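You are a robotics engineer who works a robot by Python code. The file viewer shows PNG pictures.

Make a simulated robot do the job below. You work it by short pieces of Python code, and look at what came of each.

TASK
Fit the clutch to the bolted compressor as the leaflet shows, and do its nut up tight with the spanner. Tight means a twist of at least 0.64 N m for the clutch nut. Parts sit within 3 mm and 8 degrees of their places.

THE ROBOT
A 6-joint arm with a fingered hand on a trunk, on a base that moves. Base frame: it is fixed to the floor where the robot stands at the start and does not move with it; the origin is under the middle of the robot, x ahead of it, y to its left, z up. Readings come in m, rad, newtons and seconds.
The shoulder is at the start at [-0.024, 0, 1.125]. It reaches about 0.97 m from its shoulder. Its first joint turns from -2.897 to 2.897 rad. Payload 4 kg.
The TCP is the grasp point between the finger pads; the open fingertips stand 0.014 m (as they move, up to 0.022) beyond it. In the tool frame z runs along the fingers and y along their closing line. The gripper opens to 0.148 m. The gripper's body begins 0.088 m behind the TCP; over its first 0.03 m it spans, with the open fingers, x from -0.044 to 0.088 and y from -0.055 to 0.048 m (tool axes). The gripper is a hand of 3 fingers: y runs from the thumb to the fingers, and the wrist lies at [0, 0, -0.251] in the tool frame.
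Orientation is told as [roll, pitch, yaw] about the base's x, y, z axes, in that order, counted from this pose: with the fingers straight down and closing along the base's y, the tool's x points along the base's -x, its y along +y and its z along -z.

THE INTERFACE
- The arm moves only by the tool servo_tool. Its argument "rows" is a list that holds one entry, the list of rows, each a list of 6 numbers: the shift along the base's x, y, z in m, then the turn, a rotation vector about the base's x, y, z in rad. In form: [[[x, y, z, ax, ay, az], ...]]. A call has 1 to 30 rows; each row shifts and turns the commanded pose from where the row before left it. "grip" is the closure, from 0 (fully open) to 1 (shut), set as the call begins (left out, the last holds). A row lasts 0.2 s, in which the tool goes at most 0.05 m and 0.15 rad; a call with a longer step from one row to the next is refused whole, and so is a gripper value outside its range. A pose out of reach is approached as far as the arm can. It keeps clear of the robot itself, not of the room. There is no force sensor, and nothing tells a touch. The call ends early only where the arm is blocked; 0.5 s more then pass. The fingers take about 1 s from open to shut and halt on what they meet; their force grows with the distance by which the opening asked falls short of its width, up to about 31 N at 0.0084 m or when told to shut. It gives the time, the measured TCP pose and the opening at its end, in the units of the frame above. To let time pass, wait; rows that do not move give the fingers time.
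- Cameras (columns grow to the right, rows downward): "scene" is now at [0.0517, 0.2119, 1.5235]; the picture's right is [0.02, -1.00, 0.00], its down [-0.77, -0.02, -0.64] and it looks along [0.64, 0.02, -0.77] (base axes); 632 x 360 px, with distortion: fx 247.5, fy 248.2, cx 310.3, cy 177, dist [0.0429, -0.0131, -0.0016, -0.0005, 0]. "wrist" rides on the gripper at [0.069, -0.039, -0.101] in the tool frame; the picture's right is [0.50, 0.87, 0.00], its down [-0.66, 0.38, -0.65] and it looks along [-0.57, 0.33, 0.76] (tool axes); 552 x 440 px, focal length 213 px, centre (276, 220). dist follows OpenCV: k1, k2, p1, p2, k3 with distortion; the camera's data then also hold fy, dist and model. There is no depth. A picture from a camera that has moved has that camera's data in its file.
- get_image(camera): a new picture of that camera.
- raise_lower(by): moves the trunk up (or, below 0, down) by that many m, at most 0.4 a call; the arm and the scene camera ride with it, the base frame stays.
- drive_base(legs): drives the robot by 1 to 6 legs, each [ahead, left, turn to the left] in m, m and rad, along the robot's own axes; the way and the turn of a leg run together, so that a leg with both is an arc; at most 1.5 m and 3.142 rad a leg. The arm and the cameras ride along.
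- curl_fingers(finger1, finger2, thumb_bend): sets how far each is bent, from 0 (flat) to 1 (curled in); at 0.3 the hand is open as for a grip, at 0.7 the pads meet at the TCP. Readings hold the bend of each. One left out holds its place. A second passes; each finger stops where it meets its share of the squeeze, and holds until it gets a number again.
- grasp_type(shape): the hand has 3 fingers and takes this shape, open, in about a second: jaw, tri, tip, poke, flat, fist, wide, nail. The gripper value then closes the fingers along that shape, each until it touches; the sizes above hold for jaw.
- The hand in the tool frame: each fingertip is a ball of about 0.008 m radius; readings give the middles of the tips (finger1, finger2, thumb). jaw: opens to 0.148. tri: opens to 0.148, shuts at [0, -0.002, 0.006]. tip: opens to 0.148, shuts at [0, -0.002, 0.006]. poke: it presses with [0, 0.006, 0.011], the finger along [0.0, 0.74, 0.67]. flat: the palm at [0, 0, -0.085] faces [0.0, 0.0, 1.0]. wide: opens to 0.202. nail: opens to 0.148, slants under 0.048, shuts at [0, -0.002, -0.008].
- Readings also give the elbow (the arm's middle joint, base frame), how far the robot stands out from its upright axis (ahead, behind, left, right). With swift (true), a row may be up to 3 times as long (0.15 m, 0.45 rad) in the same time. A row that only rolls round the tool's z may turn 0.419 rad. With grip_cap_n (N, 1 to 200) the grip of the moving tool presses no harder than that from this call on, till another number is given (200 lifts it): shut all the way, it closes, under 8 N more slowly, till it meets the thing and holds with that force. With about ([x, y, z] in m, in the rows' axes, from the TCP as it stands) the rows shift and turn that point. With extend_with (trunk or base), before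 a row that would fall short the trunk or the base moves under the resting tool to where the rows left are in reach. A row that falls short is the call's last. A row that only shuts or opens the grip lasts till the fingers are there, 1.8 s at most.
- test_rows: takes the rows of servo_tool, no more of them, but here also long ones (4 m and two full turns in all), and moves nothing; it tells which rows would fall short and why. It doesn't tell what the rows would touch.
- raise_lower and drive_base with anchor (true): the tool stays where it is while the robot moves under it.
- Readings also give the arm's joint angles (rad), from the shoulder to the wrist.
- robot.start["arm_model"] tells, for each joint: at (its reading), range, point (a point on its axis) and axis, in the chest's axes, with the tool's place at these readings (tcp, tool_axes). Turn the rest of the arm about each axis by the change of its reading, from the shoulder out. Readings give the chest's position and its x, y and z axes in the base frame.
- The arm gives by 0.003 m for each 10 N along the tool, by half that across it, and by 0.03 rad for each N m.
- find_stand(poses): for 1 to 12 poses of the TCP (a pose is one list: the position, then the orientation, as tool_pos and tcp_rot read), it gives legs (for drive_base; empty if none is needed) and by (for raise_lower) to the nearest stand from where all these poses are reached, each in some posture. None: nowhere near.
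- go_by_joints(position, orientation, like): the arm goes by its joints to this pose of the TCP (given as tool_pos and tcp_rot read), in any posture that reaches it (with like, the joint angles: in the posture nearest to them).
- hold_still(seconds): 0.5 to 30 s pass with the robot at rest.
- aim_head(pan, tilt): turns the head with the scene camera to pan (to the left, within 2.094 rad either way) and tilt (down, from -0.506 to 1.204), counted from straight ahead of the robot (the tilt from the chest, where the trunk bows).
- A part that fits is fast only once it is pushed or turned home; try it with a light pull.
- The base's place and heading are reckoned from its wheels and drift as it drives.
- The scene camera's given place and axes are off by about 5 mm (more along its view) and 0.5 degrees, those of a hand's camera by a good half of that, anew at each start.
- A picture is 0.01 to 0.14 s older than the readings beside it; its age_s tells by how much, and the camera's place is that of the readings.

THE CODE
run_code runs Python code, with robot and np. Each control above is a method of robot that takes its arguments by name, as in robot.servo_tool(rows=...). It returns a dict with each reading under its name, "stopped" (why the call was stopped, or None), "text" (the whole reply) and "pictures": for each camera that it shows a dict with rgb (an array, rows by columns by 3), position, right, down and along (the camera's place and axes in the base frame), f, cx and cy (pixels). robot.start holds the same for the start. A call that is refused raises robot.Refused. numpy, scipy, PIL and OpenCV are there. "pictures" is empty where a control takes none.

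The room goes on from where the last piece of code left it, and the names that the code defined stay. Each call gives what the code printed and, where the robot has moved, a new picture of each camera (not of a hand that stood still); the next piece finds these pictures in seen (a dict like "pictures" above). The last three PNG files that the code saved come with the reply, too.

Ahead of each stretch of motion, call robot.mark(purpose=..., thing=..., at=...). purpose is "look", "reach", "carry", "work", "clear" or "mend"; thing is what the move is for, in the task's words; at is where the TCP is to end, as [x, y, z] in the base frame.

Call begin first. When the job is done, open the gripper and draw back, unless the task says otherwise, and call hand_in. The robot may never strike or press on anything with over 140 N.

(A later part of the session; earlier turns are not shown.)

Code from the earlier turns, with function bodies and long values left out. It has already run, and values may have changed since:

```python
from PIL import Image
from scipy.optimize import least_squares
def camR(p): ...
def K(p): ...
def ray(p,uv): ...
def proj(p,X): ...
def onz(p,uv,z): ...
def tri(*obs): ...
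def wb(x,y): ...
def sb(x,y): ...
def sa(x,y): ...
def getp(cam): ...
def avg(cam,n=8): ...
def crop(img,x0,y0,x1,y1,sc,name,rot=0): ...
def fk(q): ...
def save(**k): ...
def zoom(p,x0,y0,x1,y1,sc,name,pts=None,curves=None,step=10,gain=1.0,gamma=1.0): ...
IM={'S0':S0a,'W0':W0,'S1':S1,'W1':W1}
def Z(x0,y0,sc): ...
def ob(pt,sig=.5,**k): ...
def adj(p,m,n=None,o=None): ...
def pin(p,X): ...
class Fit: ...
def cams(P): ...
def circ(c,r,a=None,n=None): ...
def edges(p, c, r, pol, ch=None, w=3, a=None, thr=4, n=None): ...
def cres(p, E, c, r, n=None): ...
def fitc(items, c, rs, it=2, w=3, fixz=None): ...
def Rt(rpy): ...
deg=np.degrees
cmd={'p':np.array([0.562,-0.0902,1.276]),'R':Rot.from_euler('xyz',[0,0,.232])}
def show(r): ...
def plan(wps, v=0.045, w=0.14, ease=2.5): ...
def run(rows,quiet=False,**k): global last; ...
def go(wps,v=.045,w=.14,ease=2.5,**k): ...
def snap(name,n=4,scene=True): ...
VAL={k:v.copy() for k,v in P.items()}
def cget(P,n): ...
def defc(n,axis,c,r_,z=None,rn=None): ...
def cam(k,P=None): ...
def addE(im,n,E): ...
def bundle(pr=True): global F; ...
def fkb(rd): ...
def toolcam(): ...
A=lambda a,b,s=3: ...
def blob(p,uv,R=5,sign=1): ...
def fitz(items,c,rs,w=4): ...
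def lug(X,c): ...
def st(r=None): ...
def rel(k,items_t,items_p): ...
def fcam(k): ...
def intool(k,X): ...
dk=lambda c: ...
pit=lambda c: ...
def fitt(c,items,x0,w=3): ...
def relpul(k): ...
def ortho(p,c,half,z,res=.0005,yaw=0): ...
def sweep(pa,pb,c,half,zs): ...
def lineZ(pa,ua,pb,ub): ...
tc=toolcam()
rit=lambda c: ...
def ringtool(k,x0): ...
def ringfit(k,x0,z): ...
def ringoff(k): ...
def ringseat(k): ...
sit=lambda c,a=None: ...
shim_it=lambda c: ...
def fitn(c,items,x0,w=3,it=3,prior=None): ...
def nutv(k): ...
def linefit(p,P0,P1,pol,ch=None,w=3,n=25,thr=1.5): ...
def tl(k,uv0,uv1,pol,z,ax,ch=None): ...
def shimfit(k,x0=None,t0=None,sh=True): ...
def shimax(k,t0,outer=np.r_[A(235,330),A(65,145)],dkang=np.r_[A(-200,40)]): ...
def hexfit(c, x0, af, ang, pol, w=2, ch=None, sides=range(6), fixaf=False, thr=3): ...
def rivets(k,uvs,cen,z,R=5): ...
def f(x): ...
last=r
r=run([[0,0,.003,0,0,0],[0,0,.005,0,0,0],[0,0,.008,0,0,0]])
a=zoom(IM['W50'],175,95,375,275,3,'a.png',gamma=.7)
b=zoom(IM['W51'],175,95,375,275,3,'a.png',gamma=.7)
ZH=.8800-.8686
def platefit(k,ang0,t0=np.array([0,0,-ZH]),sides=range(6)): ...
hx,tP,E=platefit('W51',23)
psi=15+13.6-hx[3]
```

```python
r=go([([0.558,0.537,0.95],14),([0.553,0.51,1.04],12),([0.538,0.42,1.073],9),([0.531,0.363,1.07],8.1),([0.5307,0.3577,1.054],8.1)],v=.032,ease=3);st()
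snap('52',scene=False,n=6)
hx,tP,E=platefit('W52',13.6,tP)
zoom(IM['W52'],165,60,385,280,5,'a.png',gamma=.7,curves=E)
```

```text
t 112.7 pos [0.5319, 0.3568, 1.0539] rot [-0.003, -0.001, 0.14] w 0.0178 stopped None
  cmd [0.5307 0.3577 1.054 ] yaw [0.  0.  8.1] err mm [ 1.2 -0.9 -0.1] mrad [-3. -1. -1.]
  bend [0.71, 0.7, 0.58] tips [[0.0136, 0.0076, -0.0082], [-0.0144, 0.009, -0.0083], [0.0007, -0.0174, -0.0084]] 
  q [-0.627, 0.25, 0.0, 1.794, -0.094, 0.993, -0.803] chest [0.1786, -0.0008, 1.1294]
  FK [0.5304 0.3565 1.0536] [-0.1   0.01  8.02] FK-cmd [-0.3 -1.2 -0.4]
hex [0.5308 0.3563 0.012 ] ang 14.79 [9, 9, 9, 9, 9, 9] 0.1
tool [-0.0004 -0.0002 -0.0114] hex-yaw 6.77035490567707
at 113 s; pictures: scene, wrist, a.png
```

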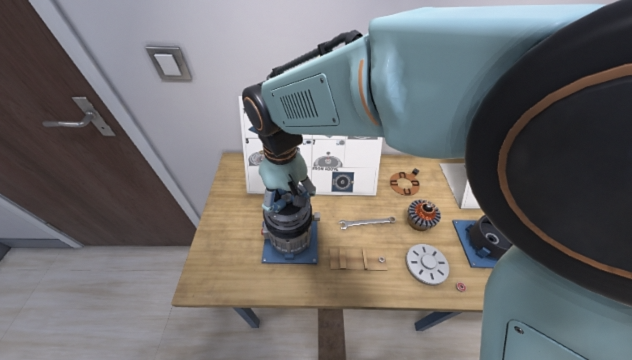

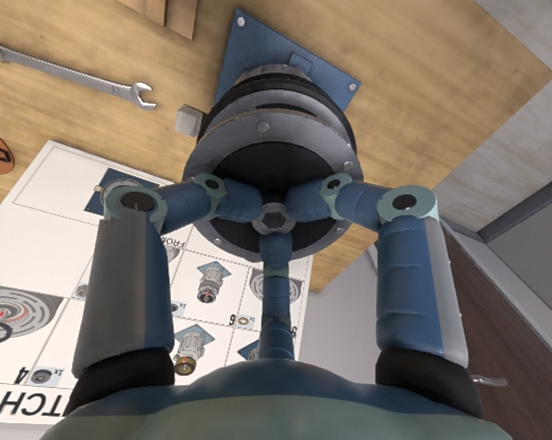

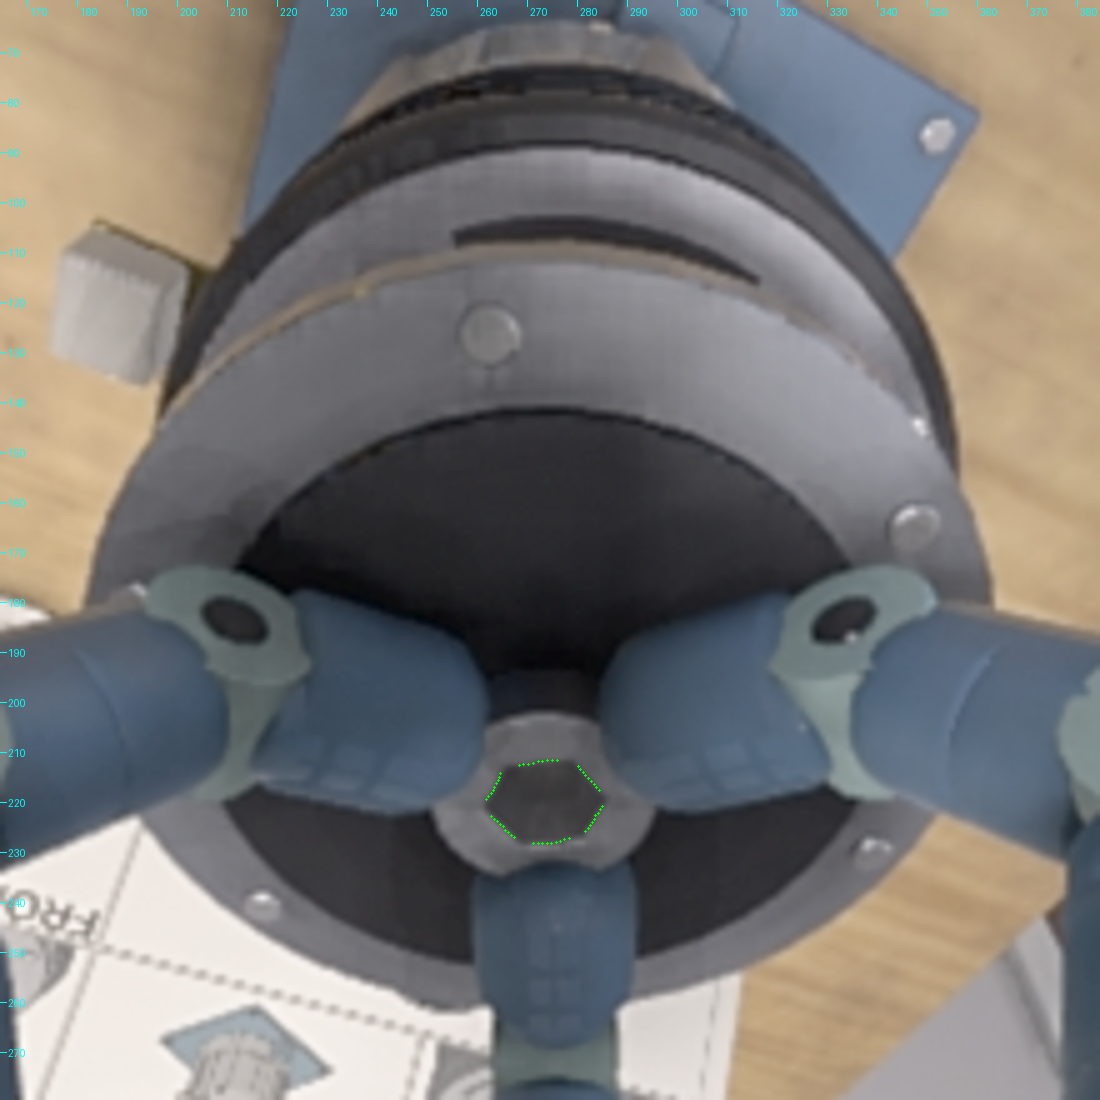

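```python
c=fcam('W44');a44,Ea=fitz([(c,0,1,None,A(-215,50))],[.53,.3567,1.0125],[VAL['r_darkO'][0]],w=3)
a44=least_squares(lambda y:cres(c,Ea[0],[*y,1.0128],VAL['r_darkO'][0]),a44[:2],x_scale=1e-3,loss='cauchy',f_scale=.3).x
En=edges(c,[*a44,1.0155],.0555,-1,None,3,A(205,365));Ef=edges(c,[*a44,1.0155],.0555,1,[1,0,-1],3,A(105,140,2))
o=least_squares(lambda y:cres(c,np.vstack([En,Ef]),[*a44,y[0]],y[1]),[1.0155,.0555],x_scale=1e-3,loss='cauchy',f_scale=.3);print('axis',a44,'pulley face z,r',o.x,np.median(abs(o.fun)));ZP,RP=o.x
def pulaxis(k,ang):
    c=fcam(k);E=edges(c,[.5302,.357,ZP],RP,-1,None,3,ang)
    o=least_squares(lambda y:cres(c,E,[*y,ZP],RP),[.5302,.357],x_scale=1e-3,loss='cauchy',f_scale=.3);print('pulley axis',o.x,len(E),np.median(abs(o.fun)).round(2));return o.x,E
ap,E=pulaxis('W52',A(172,268,2))
def platepose(k):
    c=fcam(k);p,e=fkb(IM[k]['rd']);X=p+Rt(e)@tP;y=deg(e[2])+210
    its=[(.0126,0,-1,None,np.r_[A(y-22,y+23),A(y+95,y+140),A(y+220,y+265)]),(.0403,-.0093,1,None,np.r_[A(y+125,y+165),A(y+195,y+235)]),(.0403,-.0122,1,None,A(y-48,y+48))]
    return fitt(c,its,X)
x50,_=platepose('W50');print(intool('W50',x50[:3]));x52,E2=platepose('W52');print(intool('W52',x52[:3]))
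rivets('W52',[(262.3,126.5),(347.2,164.5),(217,240.5),(338.3,229.7)],np.r_[hx[:2],0],fkb(last)[0][2]+.001)
print('offset',(ap-hx[:2])*1e3)
zoom(IM['W52'],165,60,385,280,5,'a.png',gamma=.7,curves=[E]+E2)
```

```text
fitz [0.5303 0.3577 1.0113] [89] 0.085
axis [0.5304 0.3572] pulley face z,r [1.0158 0.0552] 0.12336146216858226
pulley axis [0.53   0.3574] 48 0.08
fitt [ 0.558   0.5381  0.8796 -0.0033 -0.002 ] [45, 27, 32] 0.096
[-0.0009 -0.0006 -0.0116]
fitt [ 0.5312  0.3565  1.0646 -0.0214 -0.0069] [45, 27, 33] 0.095
[-0.0008 -0.0001 -0.011 ]
  rivet r 0.0474 ang 43.83
  rivet r 0.0473 ang 45.09
  rivet r 0.0473 ang 43.13
  rivet r 0.0454 ang 45.62
offset [-0.7886  1.0471]
at 113 s; pictures: a.png
```

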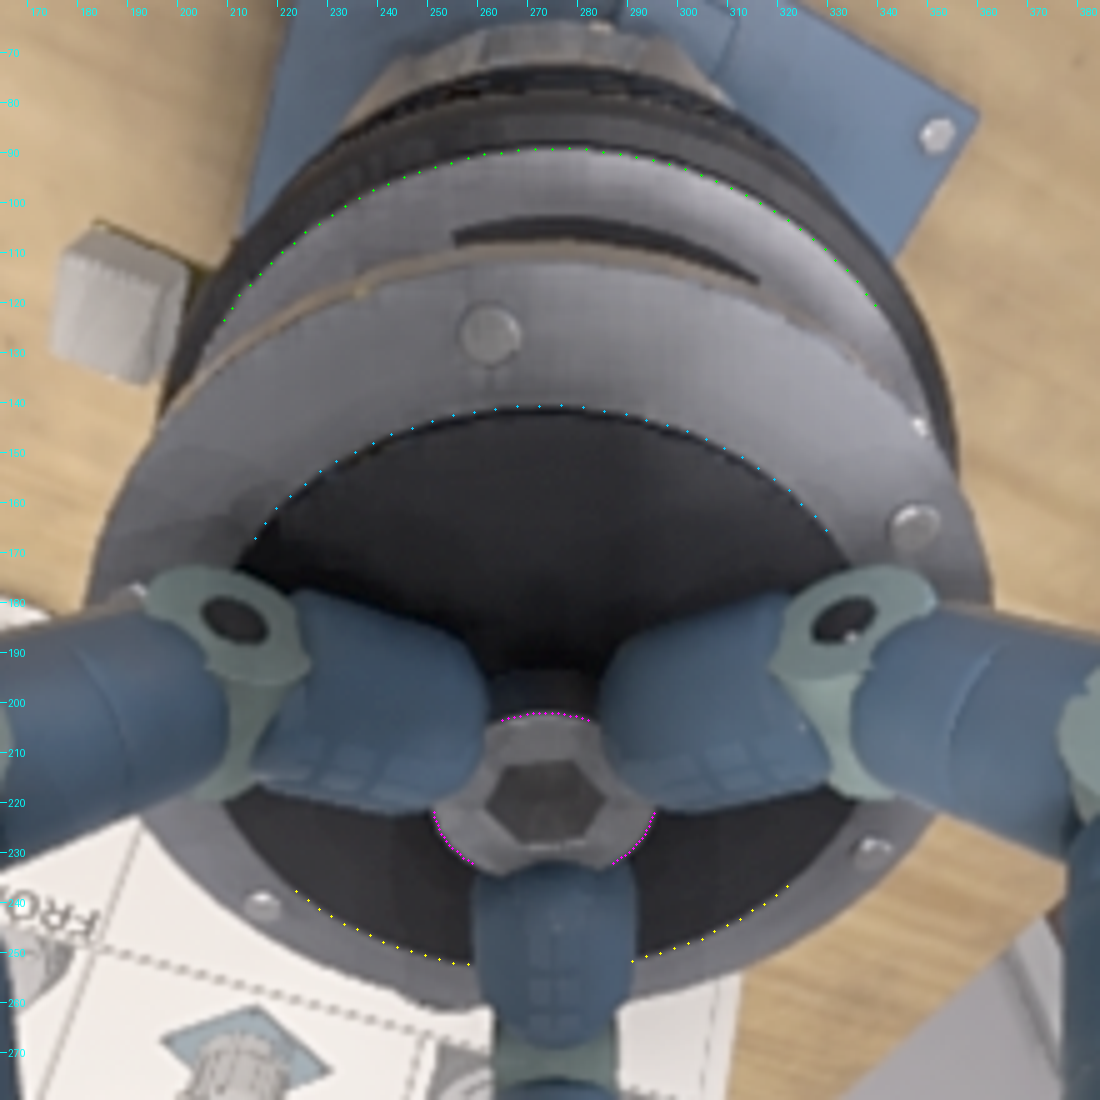

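```python
r=run([[-.0011,.0012,-.001,0,0,-.013],[0,0,-.005,0,0,0],[0,0,-.005,0,0,0],[0,0,-.002,0,0,0]],quiet=True);st()
snap('53',scene=False,n=6)
hx,tP,E=platefit('W53',13.6,tP);ap,E=pulaxis('W53',A(180,260,2));x53,E2=platepose('W53');print('offset',(ap-x53[:2])*1e3)
zoom(IM['W53'],235,185,315,255,12,'a.png',gamma=.55)
```

```text
FK [0.5288 0.358  1.0398] [-0.2   0.03  7.44] FK-cmd [-0.8 -0.9 -1.2]
hex [0.5293 0.3578 0.012 ] ang 14.38 [9, 9, 9, 9, 9, 9] 0.13
tool [-0.0004 -0.0003 -0.0114] hex-yaw 6.9385201807476475
pulley axis [0.5301 0.3571] 40 0.06
fitt [ 0.5297  0.358   1.0508 -0.0233 -0.0032] [45, 27, 33] 0.101
offset [ 0.4104 -0.9252]
at 114 s; pictures: scene, wrist, a.png
```

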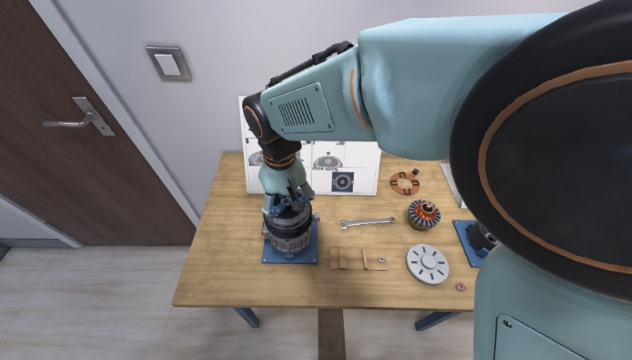

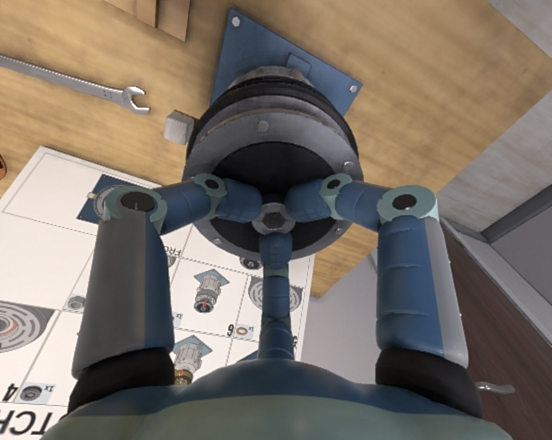

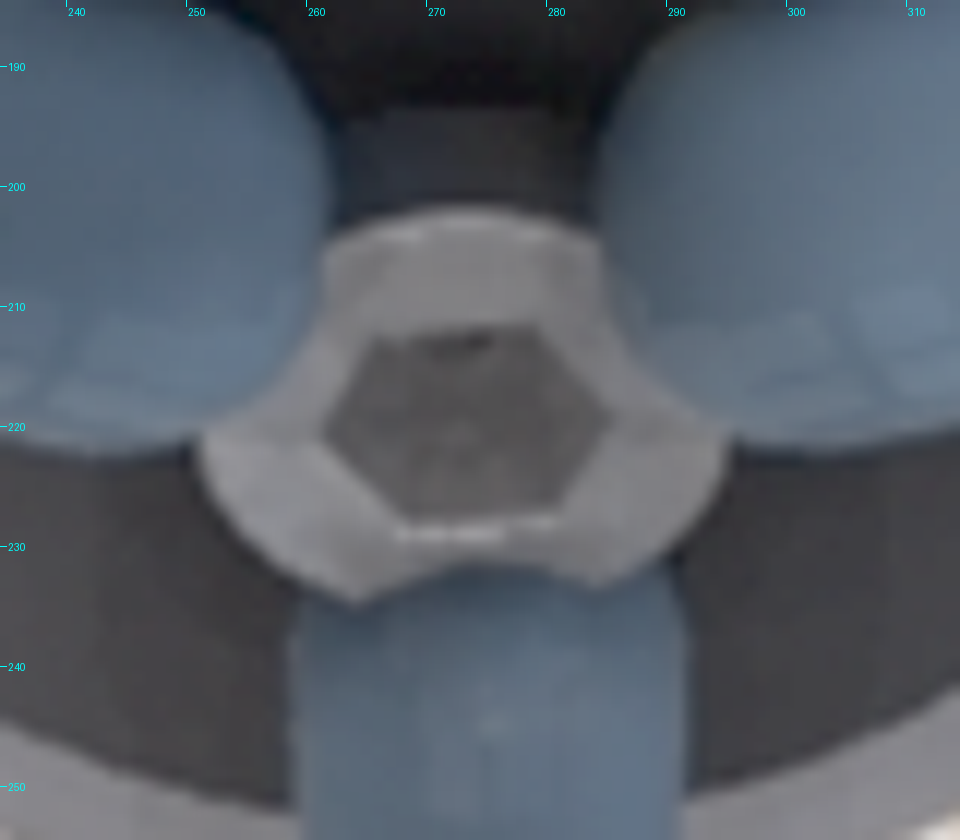

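```python
robot.mark(purpose="work",thing="clutch plate (onto the shaft's hexagon)",at=[0.53,0.357,1.022])
r=run([[.0005,-.0005,0,0,0,-.008],[0,0,-.002,0,0,0],[0,0,-.0025,0,0,0],[0,0,-.002,0,0,0]],quiet=True);p=st()
if p[2]-cmd['p'][2]<.0006:
    r=run([[0,0,-.003,0,0,0]]*2,quiet=True);p=st()
print(r['fingertips'])
snap('54',scene=False,n=6)
x54,E2=platepose('W54');print(intool('W54',x54[:3]))
zoom(IM['W54'],235,185,315,255,12,'a.png',gamma=.55)
```

```text
FK [0.529  0.3574 1.0337] [-0.21  0.03  7.03] FK-cmd [-1.1 -1.  -0.8]
  FK [0.5287 0.3574 1.0278] [-0.17  0.06  7.05] FK-cmd [-1.4 -1.  -0.7]
[[0.0136, 0.0076, -0.0082], [-0.0144, 0.009, -0.0083], [0.0007, -0.0174, -0.0084]]
fitt [ 0.5295  0.3573  1.0387 -0.0282 -0.0047] [45, 27, 33] 0.096
[-0.0008 -0.0002 -0.0109]
at 116 s; pictures: scene, wrist, a.png
```

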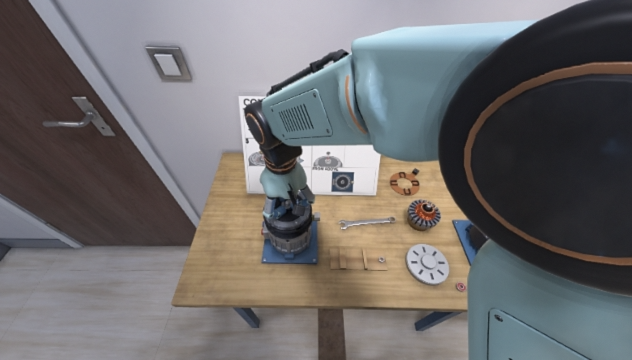

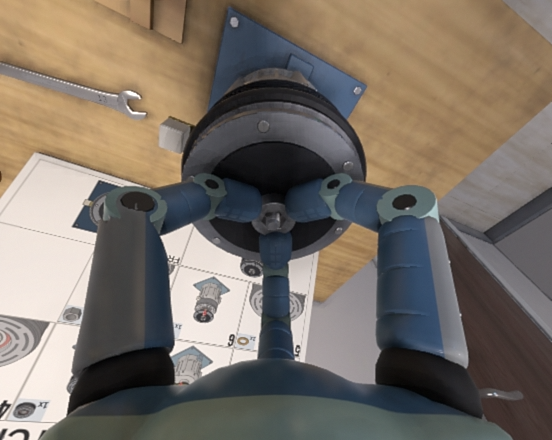

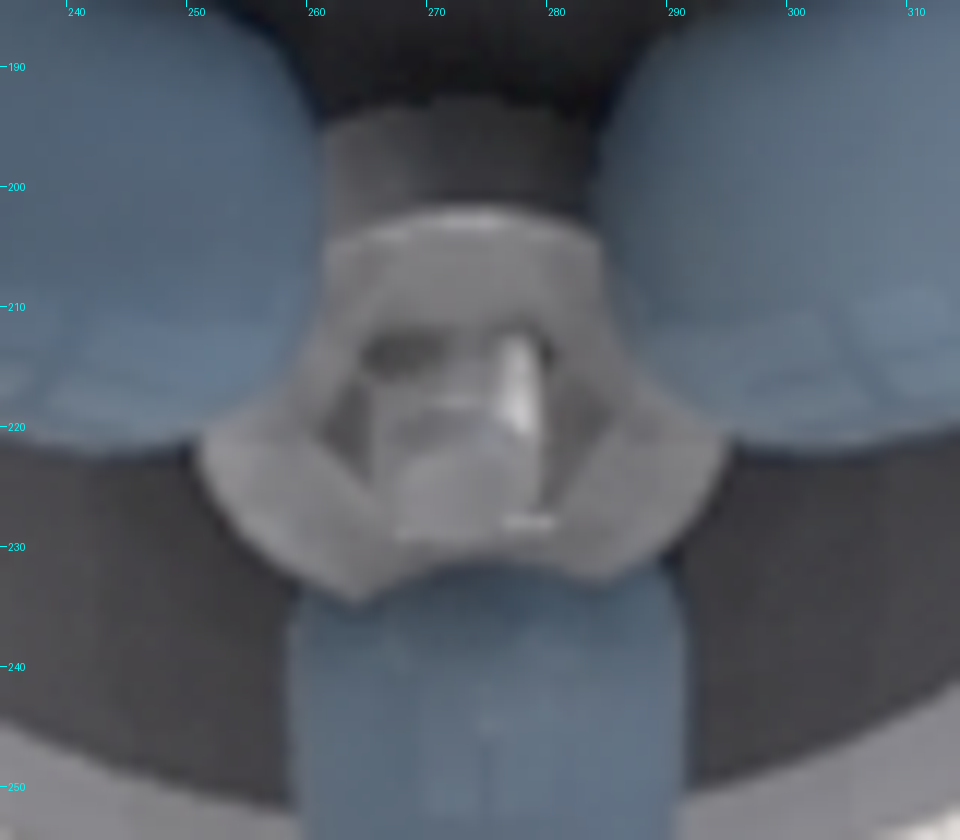

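```python
r=run([[0,0,-.003,0,0,0]]*3+[[0,0,-.002,0,0,0]],quiet=True);p=st()
snap('55',scene=False,n=6)
x55,E2=platepose('W55');print(intool('W55',x55[:3]))
zoom(IM['W55'],235,185,315,255,12,'a.png',gamma=.55)
```

```text
FK [0.5289 0.3574 1.0229] [ 0.12 -0.21  7.01] FK-cmd [-1.2 -1.   5.4]
fitt [ 0.53    0.3566  1.0351 -0.0064 -0.0022] [45, 27, 32] 0.096
[-0.001  -0.0009 -0.0122]
at 117 s; pictures: scene, wrist, a.png
```

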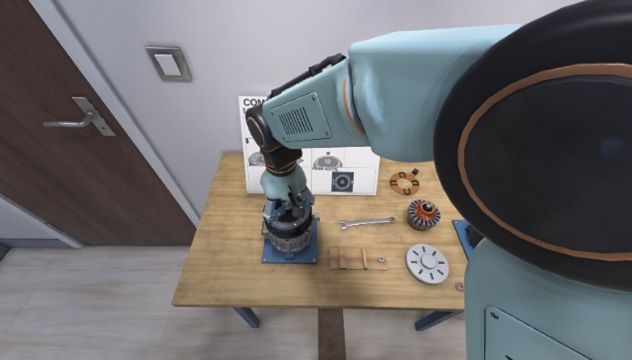

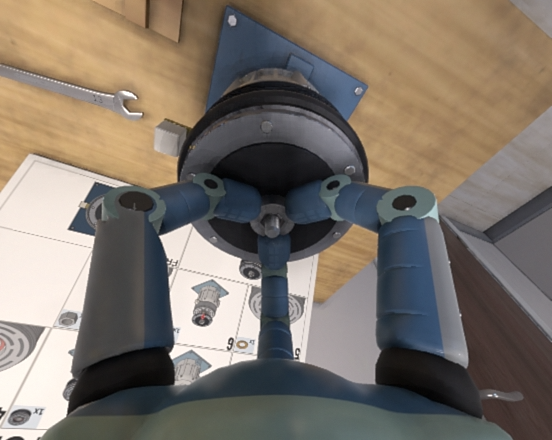

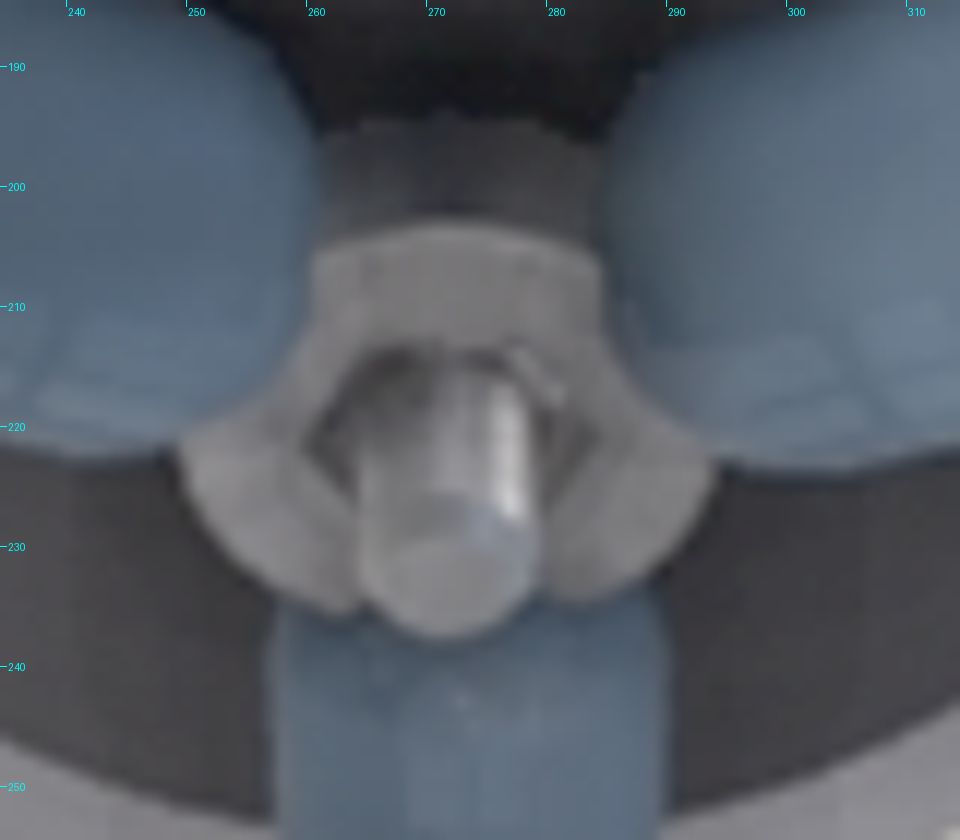

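```python
robot.mark(purpose="clear",thing="clutch plate",at=[0.529,0.357,1.055])
r=run([[0,0,.003,0,0,0],[0,0,.003,0,0,0]],quiet=True)
r=run([[0]*6],grip=.76,grip_cap_n=200,quiet=True)
r=go([(cmd['p']+[0,0,.03],None)],v=.02,ease=1,quiet=True);st()
snap('56',scene=False,n=6)
x56,E2=fitt(fcam('W56'),[(.0126,0,-1,None,np.r_[A(190,245)]),(.0403,-.0093,1,None,np.r_[A(-15,25),A(50,90)]),(.0403,-.0122,1,None,A(170,265))],x55[:3])
zoom(IM['W56'],185,70,365,250,6,'a.png',gamma=.6,curves=E2)
c=fcam('W35');hn,E=hexfit(c,onz(c,(277.5,143.5),.8735),.013,11,-1,w=2.5)
robot.mark(purpose="reach",thing="clutch nut",at=[0.5285,0.101,0.864])
r=go([([0.530,0.33,1.068],12),([0.530,0.20,1.04],42),([0.530,0.112,0.96],66),([0.5302,0.1008,0.879],71.4)],v=.04,ease=2,grip=.83);st()
snap('57',scene=False,n=6);c=fcam('W57')
hn,E=hexfit(c,[*hn[:2],.8735],.013,hn[3],-1,w=3)
zoom(IM['W57'],225,150,325,250,10,'b.png',gamma=.7,curves=E)
```

```text
FK [0.5296 0.3599 1.0515] [-0.1  -0.06  7.06] FK-cmd [-0.5  1.5 -2. ]
fitt [ 0.5306  0.3576  1.0347 -0.0058  0.0008] [19, 25, 32] 0.096
hex [0.5294 0.1015 0.0122] ang 15.34 [9, 9, 9, 9, 9, 9] 0.1
t 123.2 pos [0.5301, 0.1015, 0.8788] rot [-0.002, -0.006, 1.247] w 0.024 stopped None
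  cmd [0.5302 0.1008 0.879 ] yaw [ 0.   0.  71.4] err mm [-0.1  0.7 -0.2] mrad [ 5. -4.  1.]
  bend [0.69, 0.69, 0.57] tips [[0.0175, 0.0098, -0.0079], [-0.0179, 0.0097, -0.0081], [0.0003, -0.0207, -0.0085]] 
  q [-0.054, 0.309, 0.0, 2.391, -0.01, 0.304, -2.522] chest [0.1792, -0.0006, 1.1287]
  FK [0.5312 0.1026 0.8787] [-0.11 -0.37 71.49] FK-cmd [ 1.   1.8 -0.3]
hex [0.5304 0.1012 0.0127] ang 17.51 [9, 9, 9, 9, 9, 7] 0.16
at 123 s; pictures: scene, wrist, a.png, b.png
```

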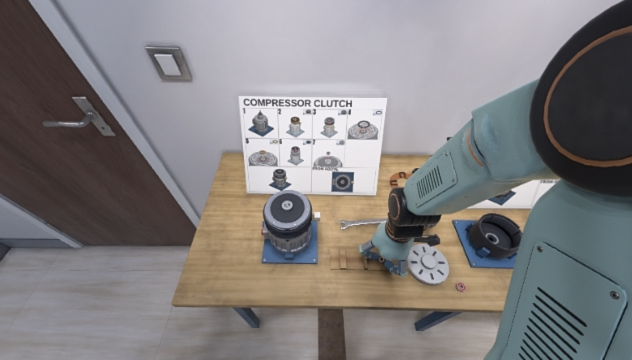

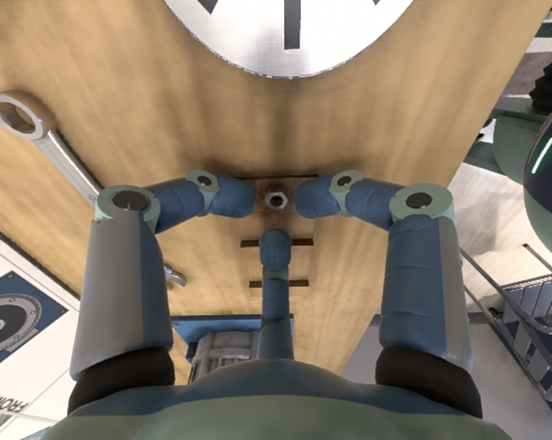

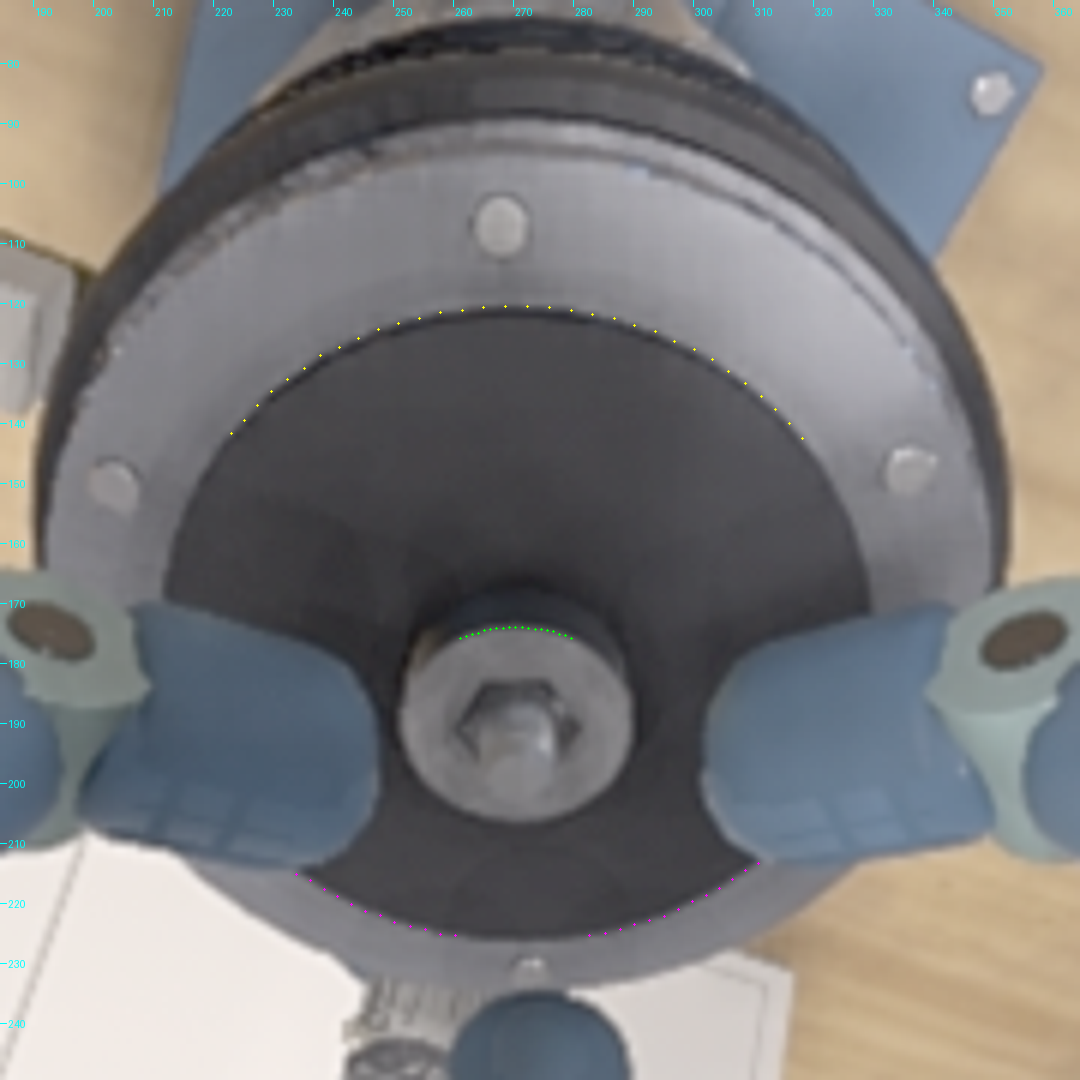

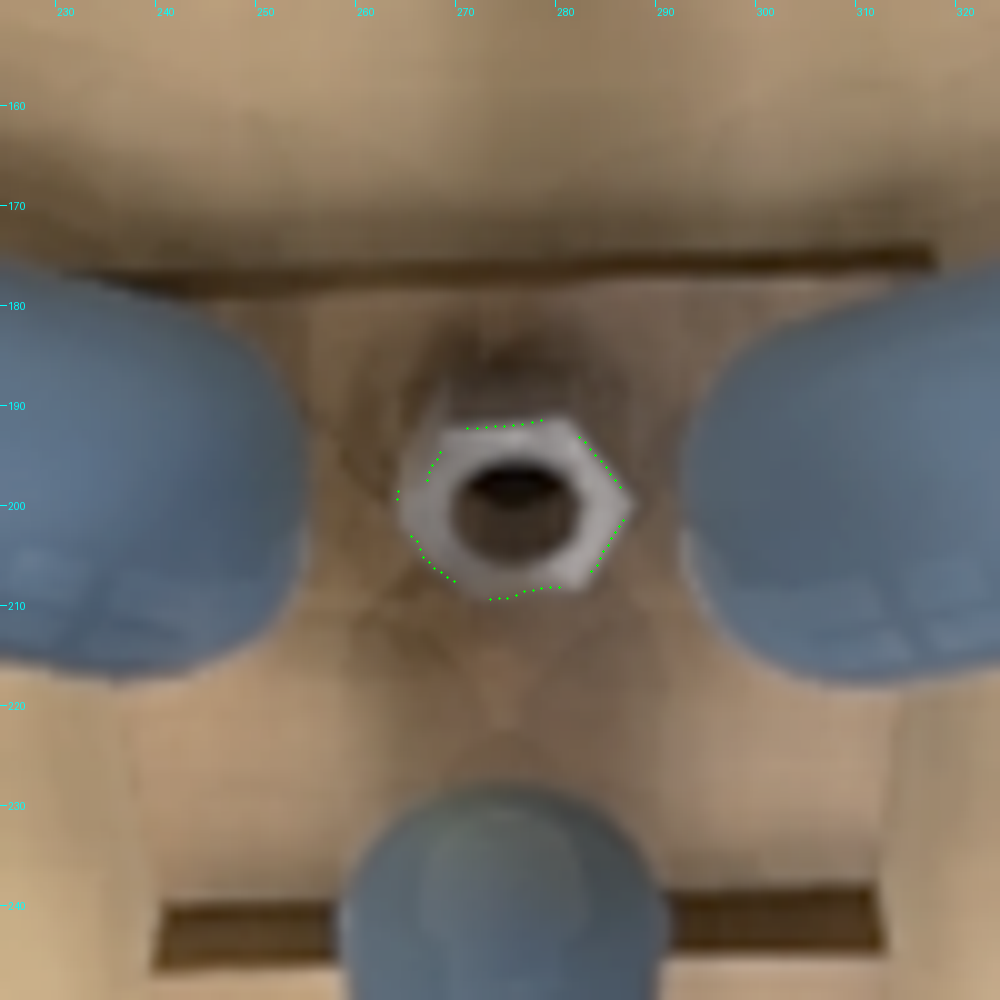

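```python
r=run([[-.0008,-.0014,-.003,0,0,.07],[0,0,-.006,0,0,0],[0,0,-.004,0,0,0],[0,0,-.0025,0,0,0]],quiet=True);p=st()
if p[2]-cmd['p'][2]<.0003:
    r=run([[0,0,-.001,0,0,0]],quiet=True);p=st()
snap('58',scene=False,n=4);c=fcam('W58')
x,E=fitc([(c,0,1,None,None)],[*hn[:2],.8735],[.004],3,w=3,fixz=.8735);print(intool('W58',x[:3]))
zoom(IM['W58'],225,165,325,265,10,'a.png',gamma=.7,curves=E)
```

```text
FK [0.5302 0.1008 0.8643] [-0.13 -0.39 75.63] FK-cmd [0.8 1.4 0.8]
fit [0.5302 0.1005 0.8735 0.0041] n [90] med 0.11
[ 0.0002 -0.0001 -0.0093]
at 124 s; pictures: scene, wrist, a.png
```

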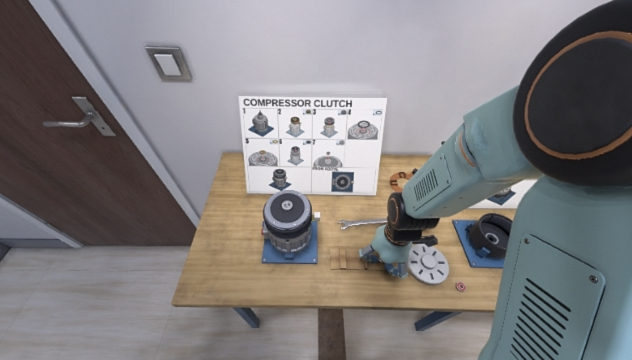

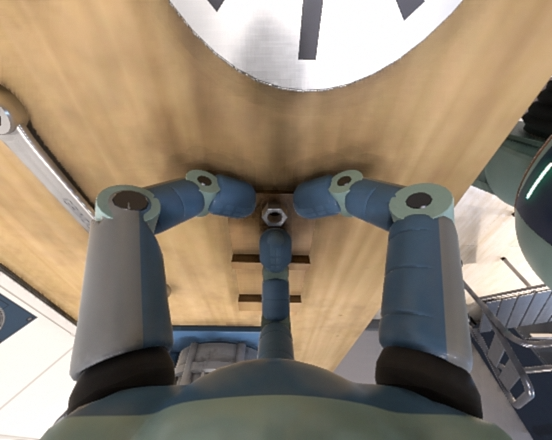

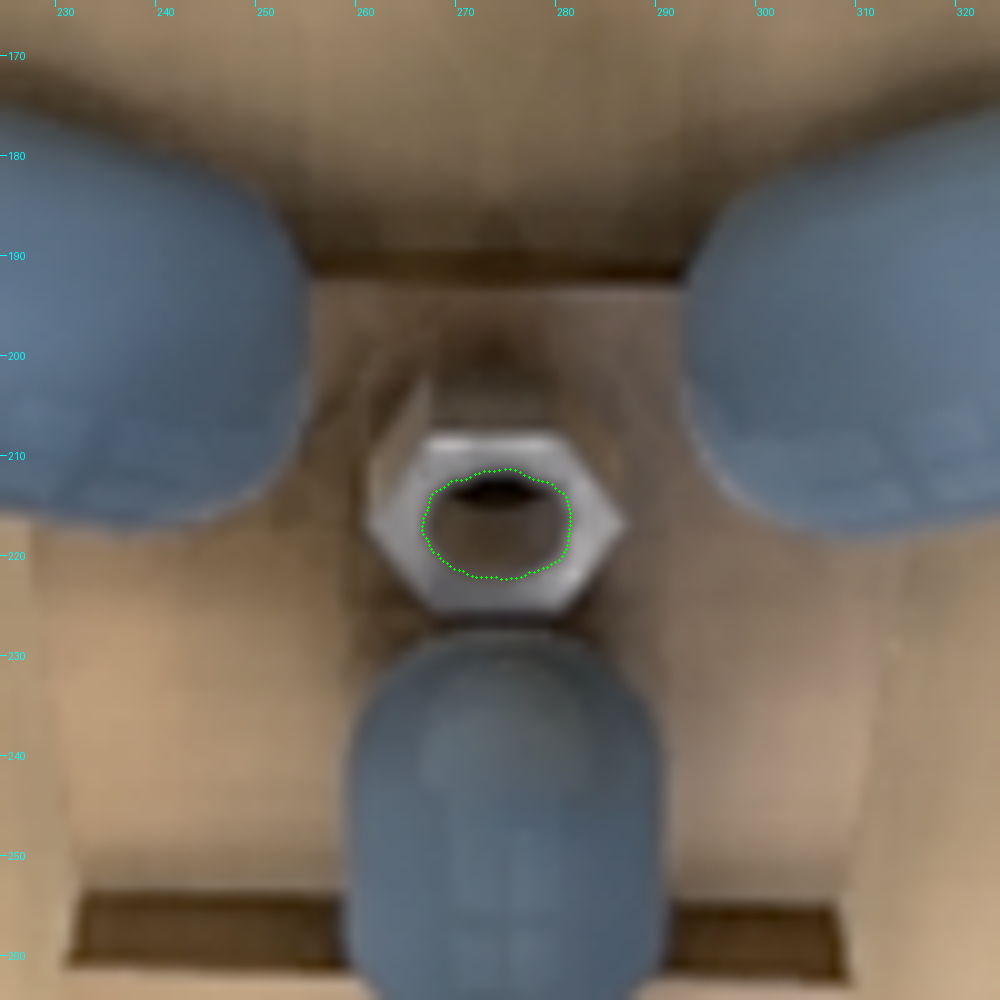

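```python
r=run([[0]*6],grip=1.0,grip_cap_n=5);st()
r=robot.hold_still(seconds=.7);last=r;show(r)
snap('59',scene=False,n=4)
robot.mark(purpose="carry",thing="clutch nut",at=[0.53,0.357,1.04])
r=run([[0,0,.004,0,0,0],[0,0,.008,0,0,0]]);st()
snap('60',scene=False,n=4)
a=zoom(IM['W59'],240,180,310,250,8,'a.png',gamma=.6);b=zoom(IM['W60'],240,180,310,250,8,'a.png',gamma=.6)
Image.fromarray(np.hstack([a,b])).save('a.png')
```

```text
t 125.9 pos [0.531, 0.0999, 0.8635] rot [-0.004, -0.001, 1.32] w 0.0101 stopped None
  cmd [0.5294 0.0994 0.8635] yaw [ 0.    0.   75.41] err mm [ 1.6  0.5 -0. ] mrad [-0. -4.  4.]
  bend [0.73, 0.73, 0.61] tips [[0.0098, 0.006, -0.0096], [-0.0112, 0.0055, -0.0086], [-0.0001, -0.0123, -0.0087]] 
  q [-0.052, 0.354, 0.0, 2.395, -0.031, 0.255, -2.574] chest [0.1792, -0.0006, 1.1287]
  FK [0.5303 0.1004 0.8631] [-0.29 -0.11 75.53] FK-cmd [ 0.9  1.  -0.4]
t 126.6 pos [0.531, 0.0999, 0.8636] rot [-0.004, -0.001, 1.32] w 0.0097 stopped None
  cmd [0.5294 0.0994 0.8635] yaw [ 0.    0.   75.41] err mm [1.6 0.5 0.1] mrad [-0. -4.  4.]
  bend [0.73, 0.73, 0.61] tips [[0.0103, 0.0059, -0.0085], [-0.0112, 0.0055, -0.0086], [-0.0001, -0.0123, -0.0087]] 
  q [-0.052, 0.354, 0.0, 2.395, -0.031, 0.257, -2.576] chest [0.1792, -0.0006, 1.1287]
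t 127.5 pos [0.5284, 0.101, 0.874] rot [-0.004, -0.001, 1.32] w 0.0093 stopped None
  cmd [0.5294 0.0994 0.8755] yaw [ 0.    0.   75.41] err mm [-1.   1.6 -1.5] mrad [-0. -4.  4.]
  bend [0.73, 0.73, 0.61] tips [[0.0094, 0.0063, -0.0094], [-0.0112, 0.0055, -0.0086], [-0.0001, -0.0123, -0.0087]] 
  q [-0.052, 0.319, 0.0, 2.398, -0.028, 0.288, -2.578] chest [0.1794, -0.0005, 1.1287]
  FK [0.5295 0.1001 0.8743] [-0.24 -0.07 75.57] FK-cmd [ 0.1  0.7 -1.2]
at 127 s; pictures: scene, wrist, a.png
```

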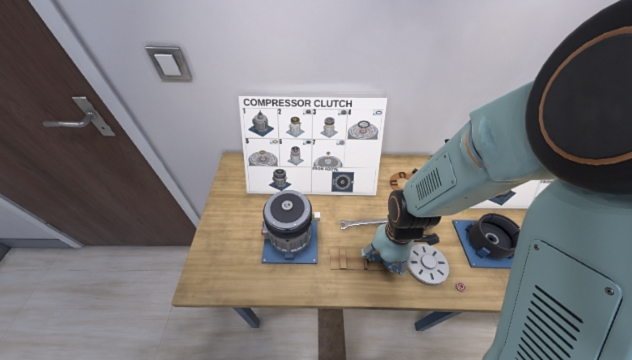

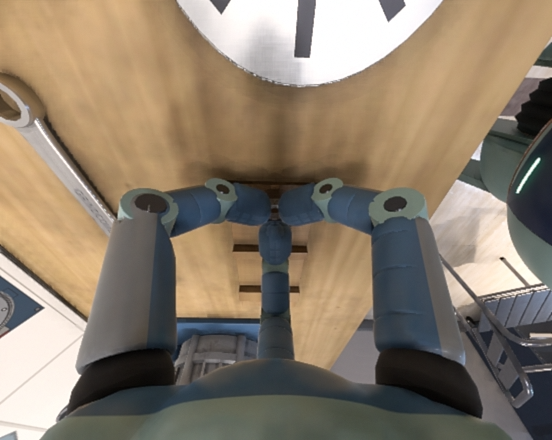

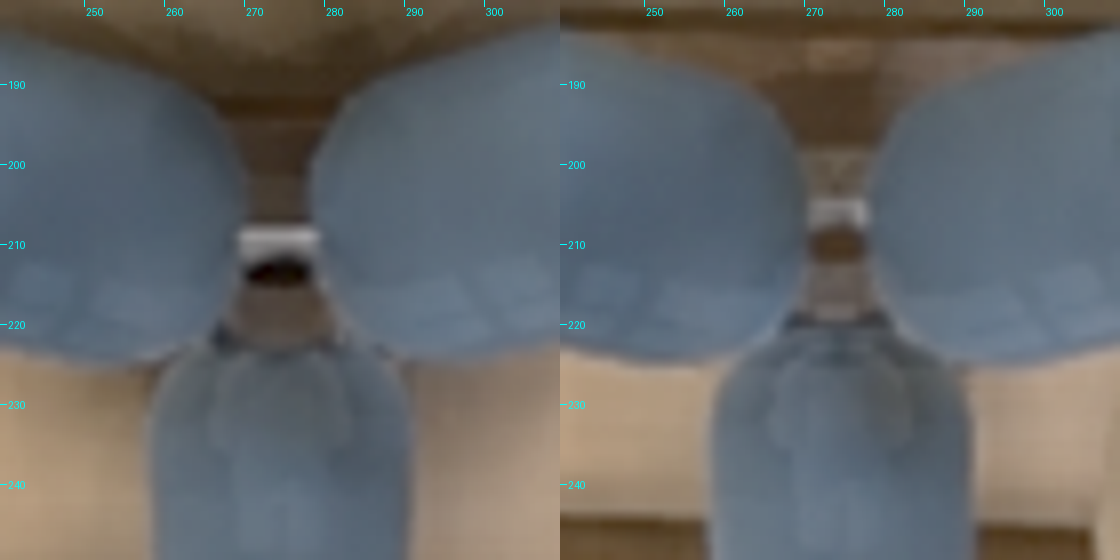

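```python
r=robot.hold_still(seconds=1.0);last=r;show(r)
snap('61',scene=False,n=4)
a=zoom(IM['W60'],250,185,300,235,11,'a.png',gamma=.6);b=zoom(IM['W61'],250,185,300,235,11,'a.png',gamma=.6)
Image.fromarray(np.hstack([a,b])).save('a.png')
for k in('W59','W60','W61'):print(IM[k]['rgbf'][194:224,273:276].mean((1,2)).round().astype(int))
```

```text
t 128.5 pos [0.5284, 0.1009, 0.874] rot [-0.004, -0.001, 1.32] w 0.0093 stopped None
  cmd [0.5294 0.0994 0.8755] yaw [ 0.    0.   75.41] err mm [-1.   1.5 -1.5] mrad [-0. -4.  4.]
  bend [0.73, 0.73, 0.61] tips [[0.0094, 0.0063, -0.0094], [-0.0112, 0.0055, -0.0086], [-0.0001, -0.0123, -0.0087]] 
  q [-0.052, 0.319, 0.0, 2.398, -0.028, 0.288, -2.578] chest [0.1793, -0.0006, 1.1287]
[ 13  20  18  16  16  16  16  17  21  22  23  23  22  20  58 104  79  49  18   2   3   9  27  29  29  30  31  35  37  34]
[22 21 20 21 32 46 44 41 40 36 47 74 65 54 31 20 20 19 26 44 47 47 44 43 55 56 37 39 39 42]
[20 20 18 20 31 44 42 41 37 36 48 76 65 49 26 17 19 18 24 44 47 46 42 41 53 52 38 36 38 39]
at 128 s; pictures: scene, wrist, a.png
```

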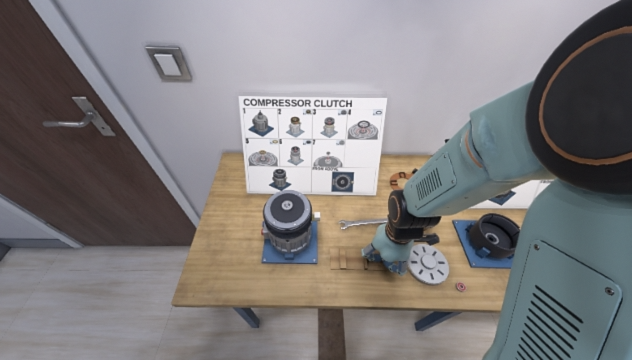

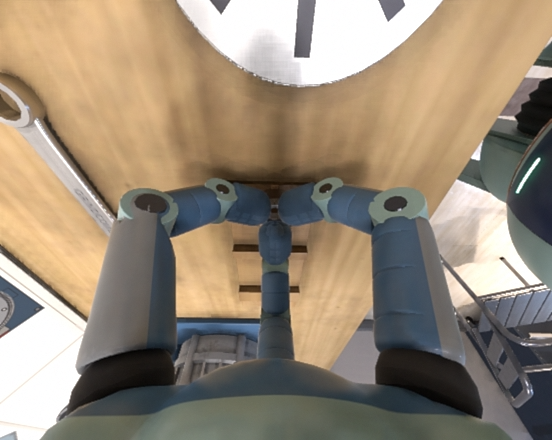

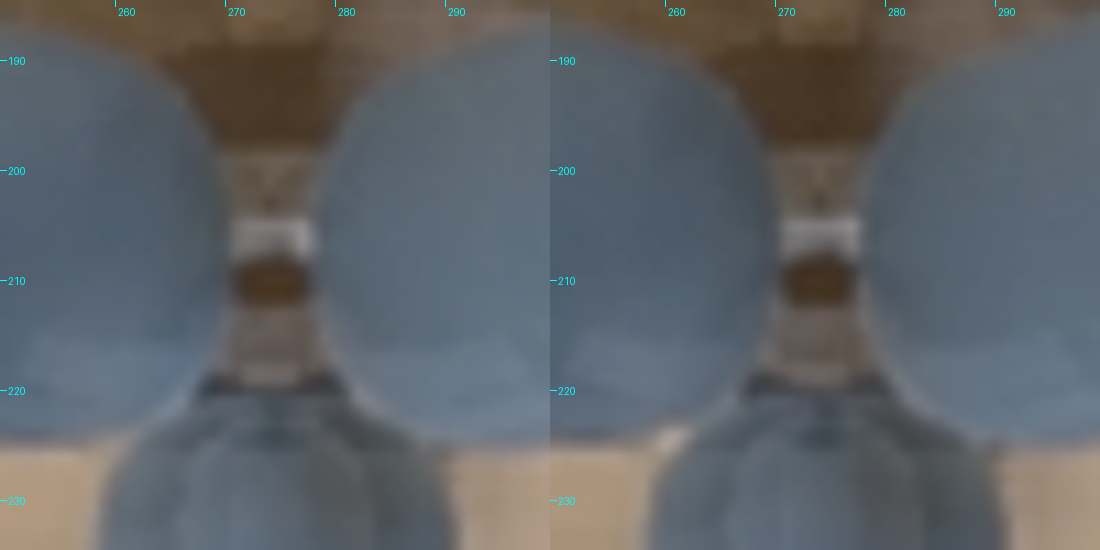

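```python
rows=plan([([0.5295,0.105,0.94],78),([0.53,0.17,1.03],92),([0.53,0.29,1.068],114),([0.530,0.350,1.064],126),([0.530,0.3565,1.051],127)],v=.035,ease=3)
print(robot.test_rows(rows=[rows])['text'])
r=run(rows);st()
snap('62',scene=False,n=6)
def diskaxis(k,zd=None,sh=True,lo=-50,hi=50):
    c=fcam(k);y=deg(fkb(IM[k]['rd'])[1][2])+210;zb_=1.0347-.0122 if zd is None else zd
    E=edges(c,[.5303,.357,zb_],.0403,1,None,4,A(y+lo,y+hi,2))
    E2=edges(c,[.5303,.357,zb_+.0029],.0403,1,None,3,np.r_[A(y+125,y+160,2),A(y+200,y+235,2)])
    o=least_squares(lambda x:np.r_[cres(c,E,x,.0403),cres(c,E2,x+[0,0,.0029],.0403)],np.array([.5303,.357,zb_]),x_scale=1e-3,loss='cauchy',f_scale=.3)
    print(k,'disc',o.x,'hub top',round(o.x[2]+.0122,4),len(E),len(E2),np.median(abs(o.fun)).round(2),'in tool',intool(k,o.x+[0,0,.0122]))
    if sh:zoom(IM[k],195,105,355,255,7,'a.png',gamma=.6,curves=[E,E2])
    return o.x+[0,0,.0122]
diskaxis('W56');h62=diskaxis('W62')
```

```text
every row is in reach
fingertips at the last pose, as now bent (base frame): [[0.53, 0.345, 1.06], [0.518, 0.362, 1.06], [0.539, 0.364, 1.06]]
t 131.7 pos [0.528, 0.356, 1.0511] rot [0.003, -0.002, 2.22] w 0.0093 stopped None
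  cmd [0.53   0.3565 1.051 ] yaw [  0.   0. 127.] err mm [-2.  -0.5  0.1] mrad [-0.  4.  3.]
  bend [0.73, 0.73, 0.61] tips [[0.0103, 0.0055, -0.0084], [-0.0112, 0.0055, -0.0086], [-0.0001, -0.0123, -0.0087]] 
  q [-0.627, 0.253, 0.0, 1.798, -0.089, 0.988, -2.883] chest [0.1793, -0.0006, 1.1287]
  FK [0.5297 0.357  1.0504] [  0.21  -0.15 127.07] FK-cmd [-0.3  0.5 -0.6]
W56 disc [0.5306 0.3576 1.0223] hub top 1.0345 50 31 0.1 in tool [-0.0007 -0.0023  0.017 ]
W62 disc [0.5332 0.3568 1.0261] hub top 1.0383 48 13 0.25 in tool [ 0.0023 -0.0027  0.0122]
at 132 s; pictures: scene, wrist, a.png
```

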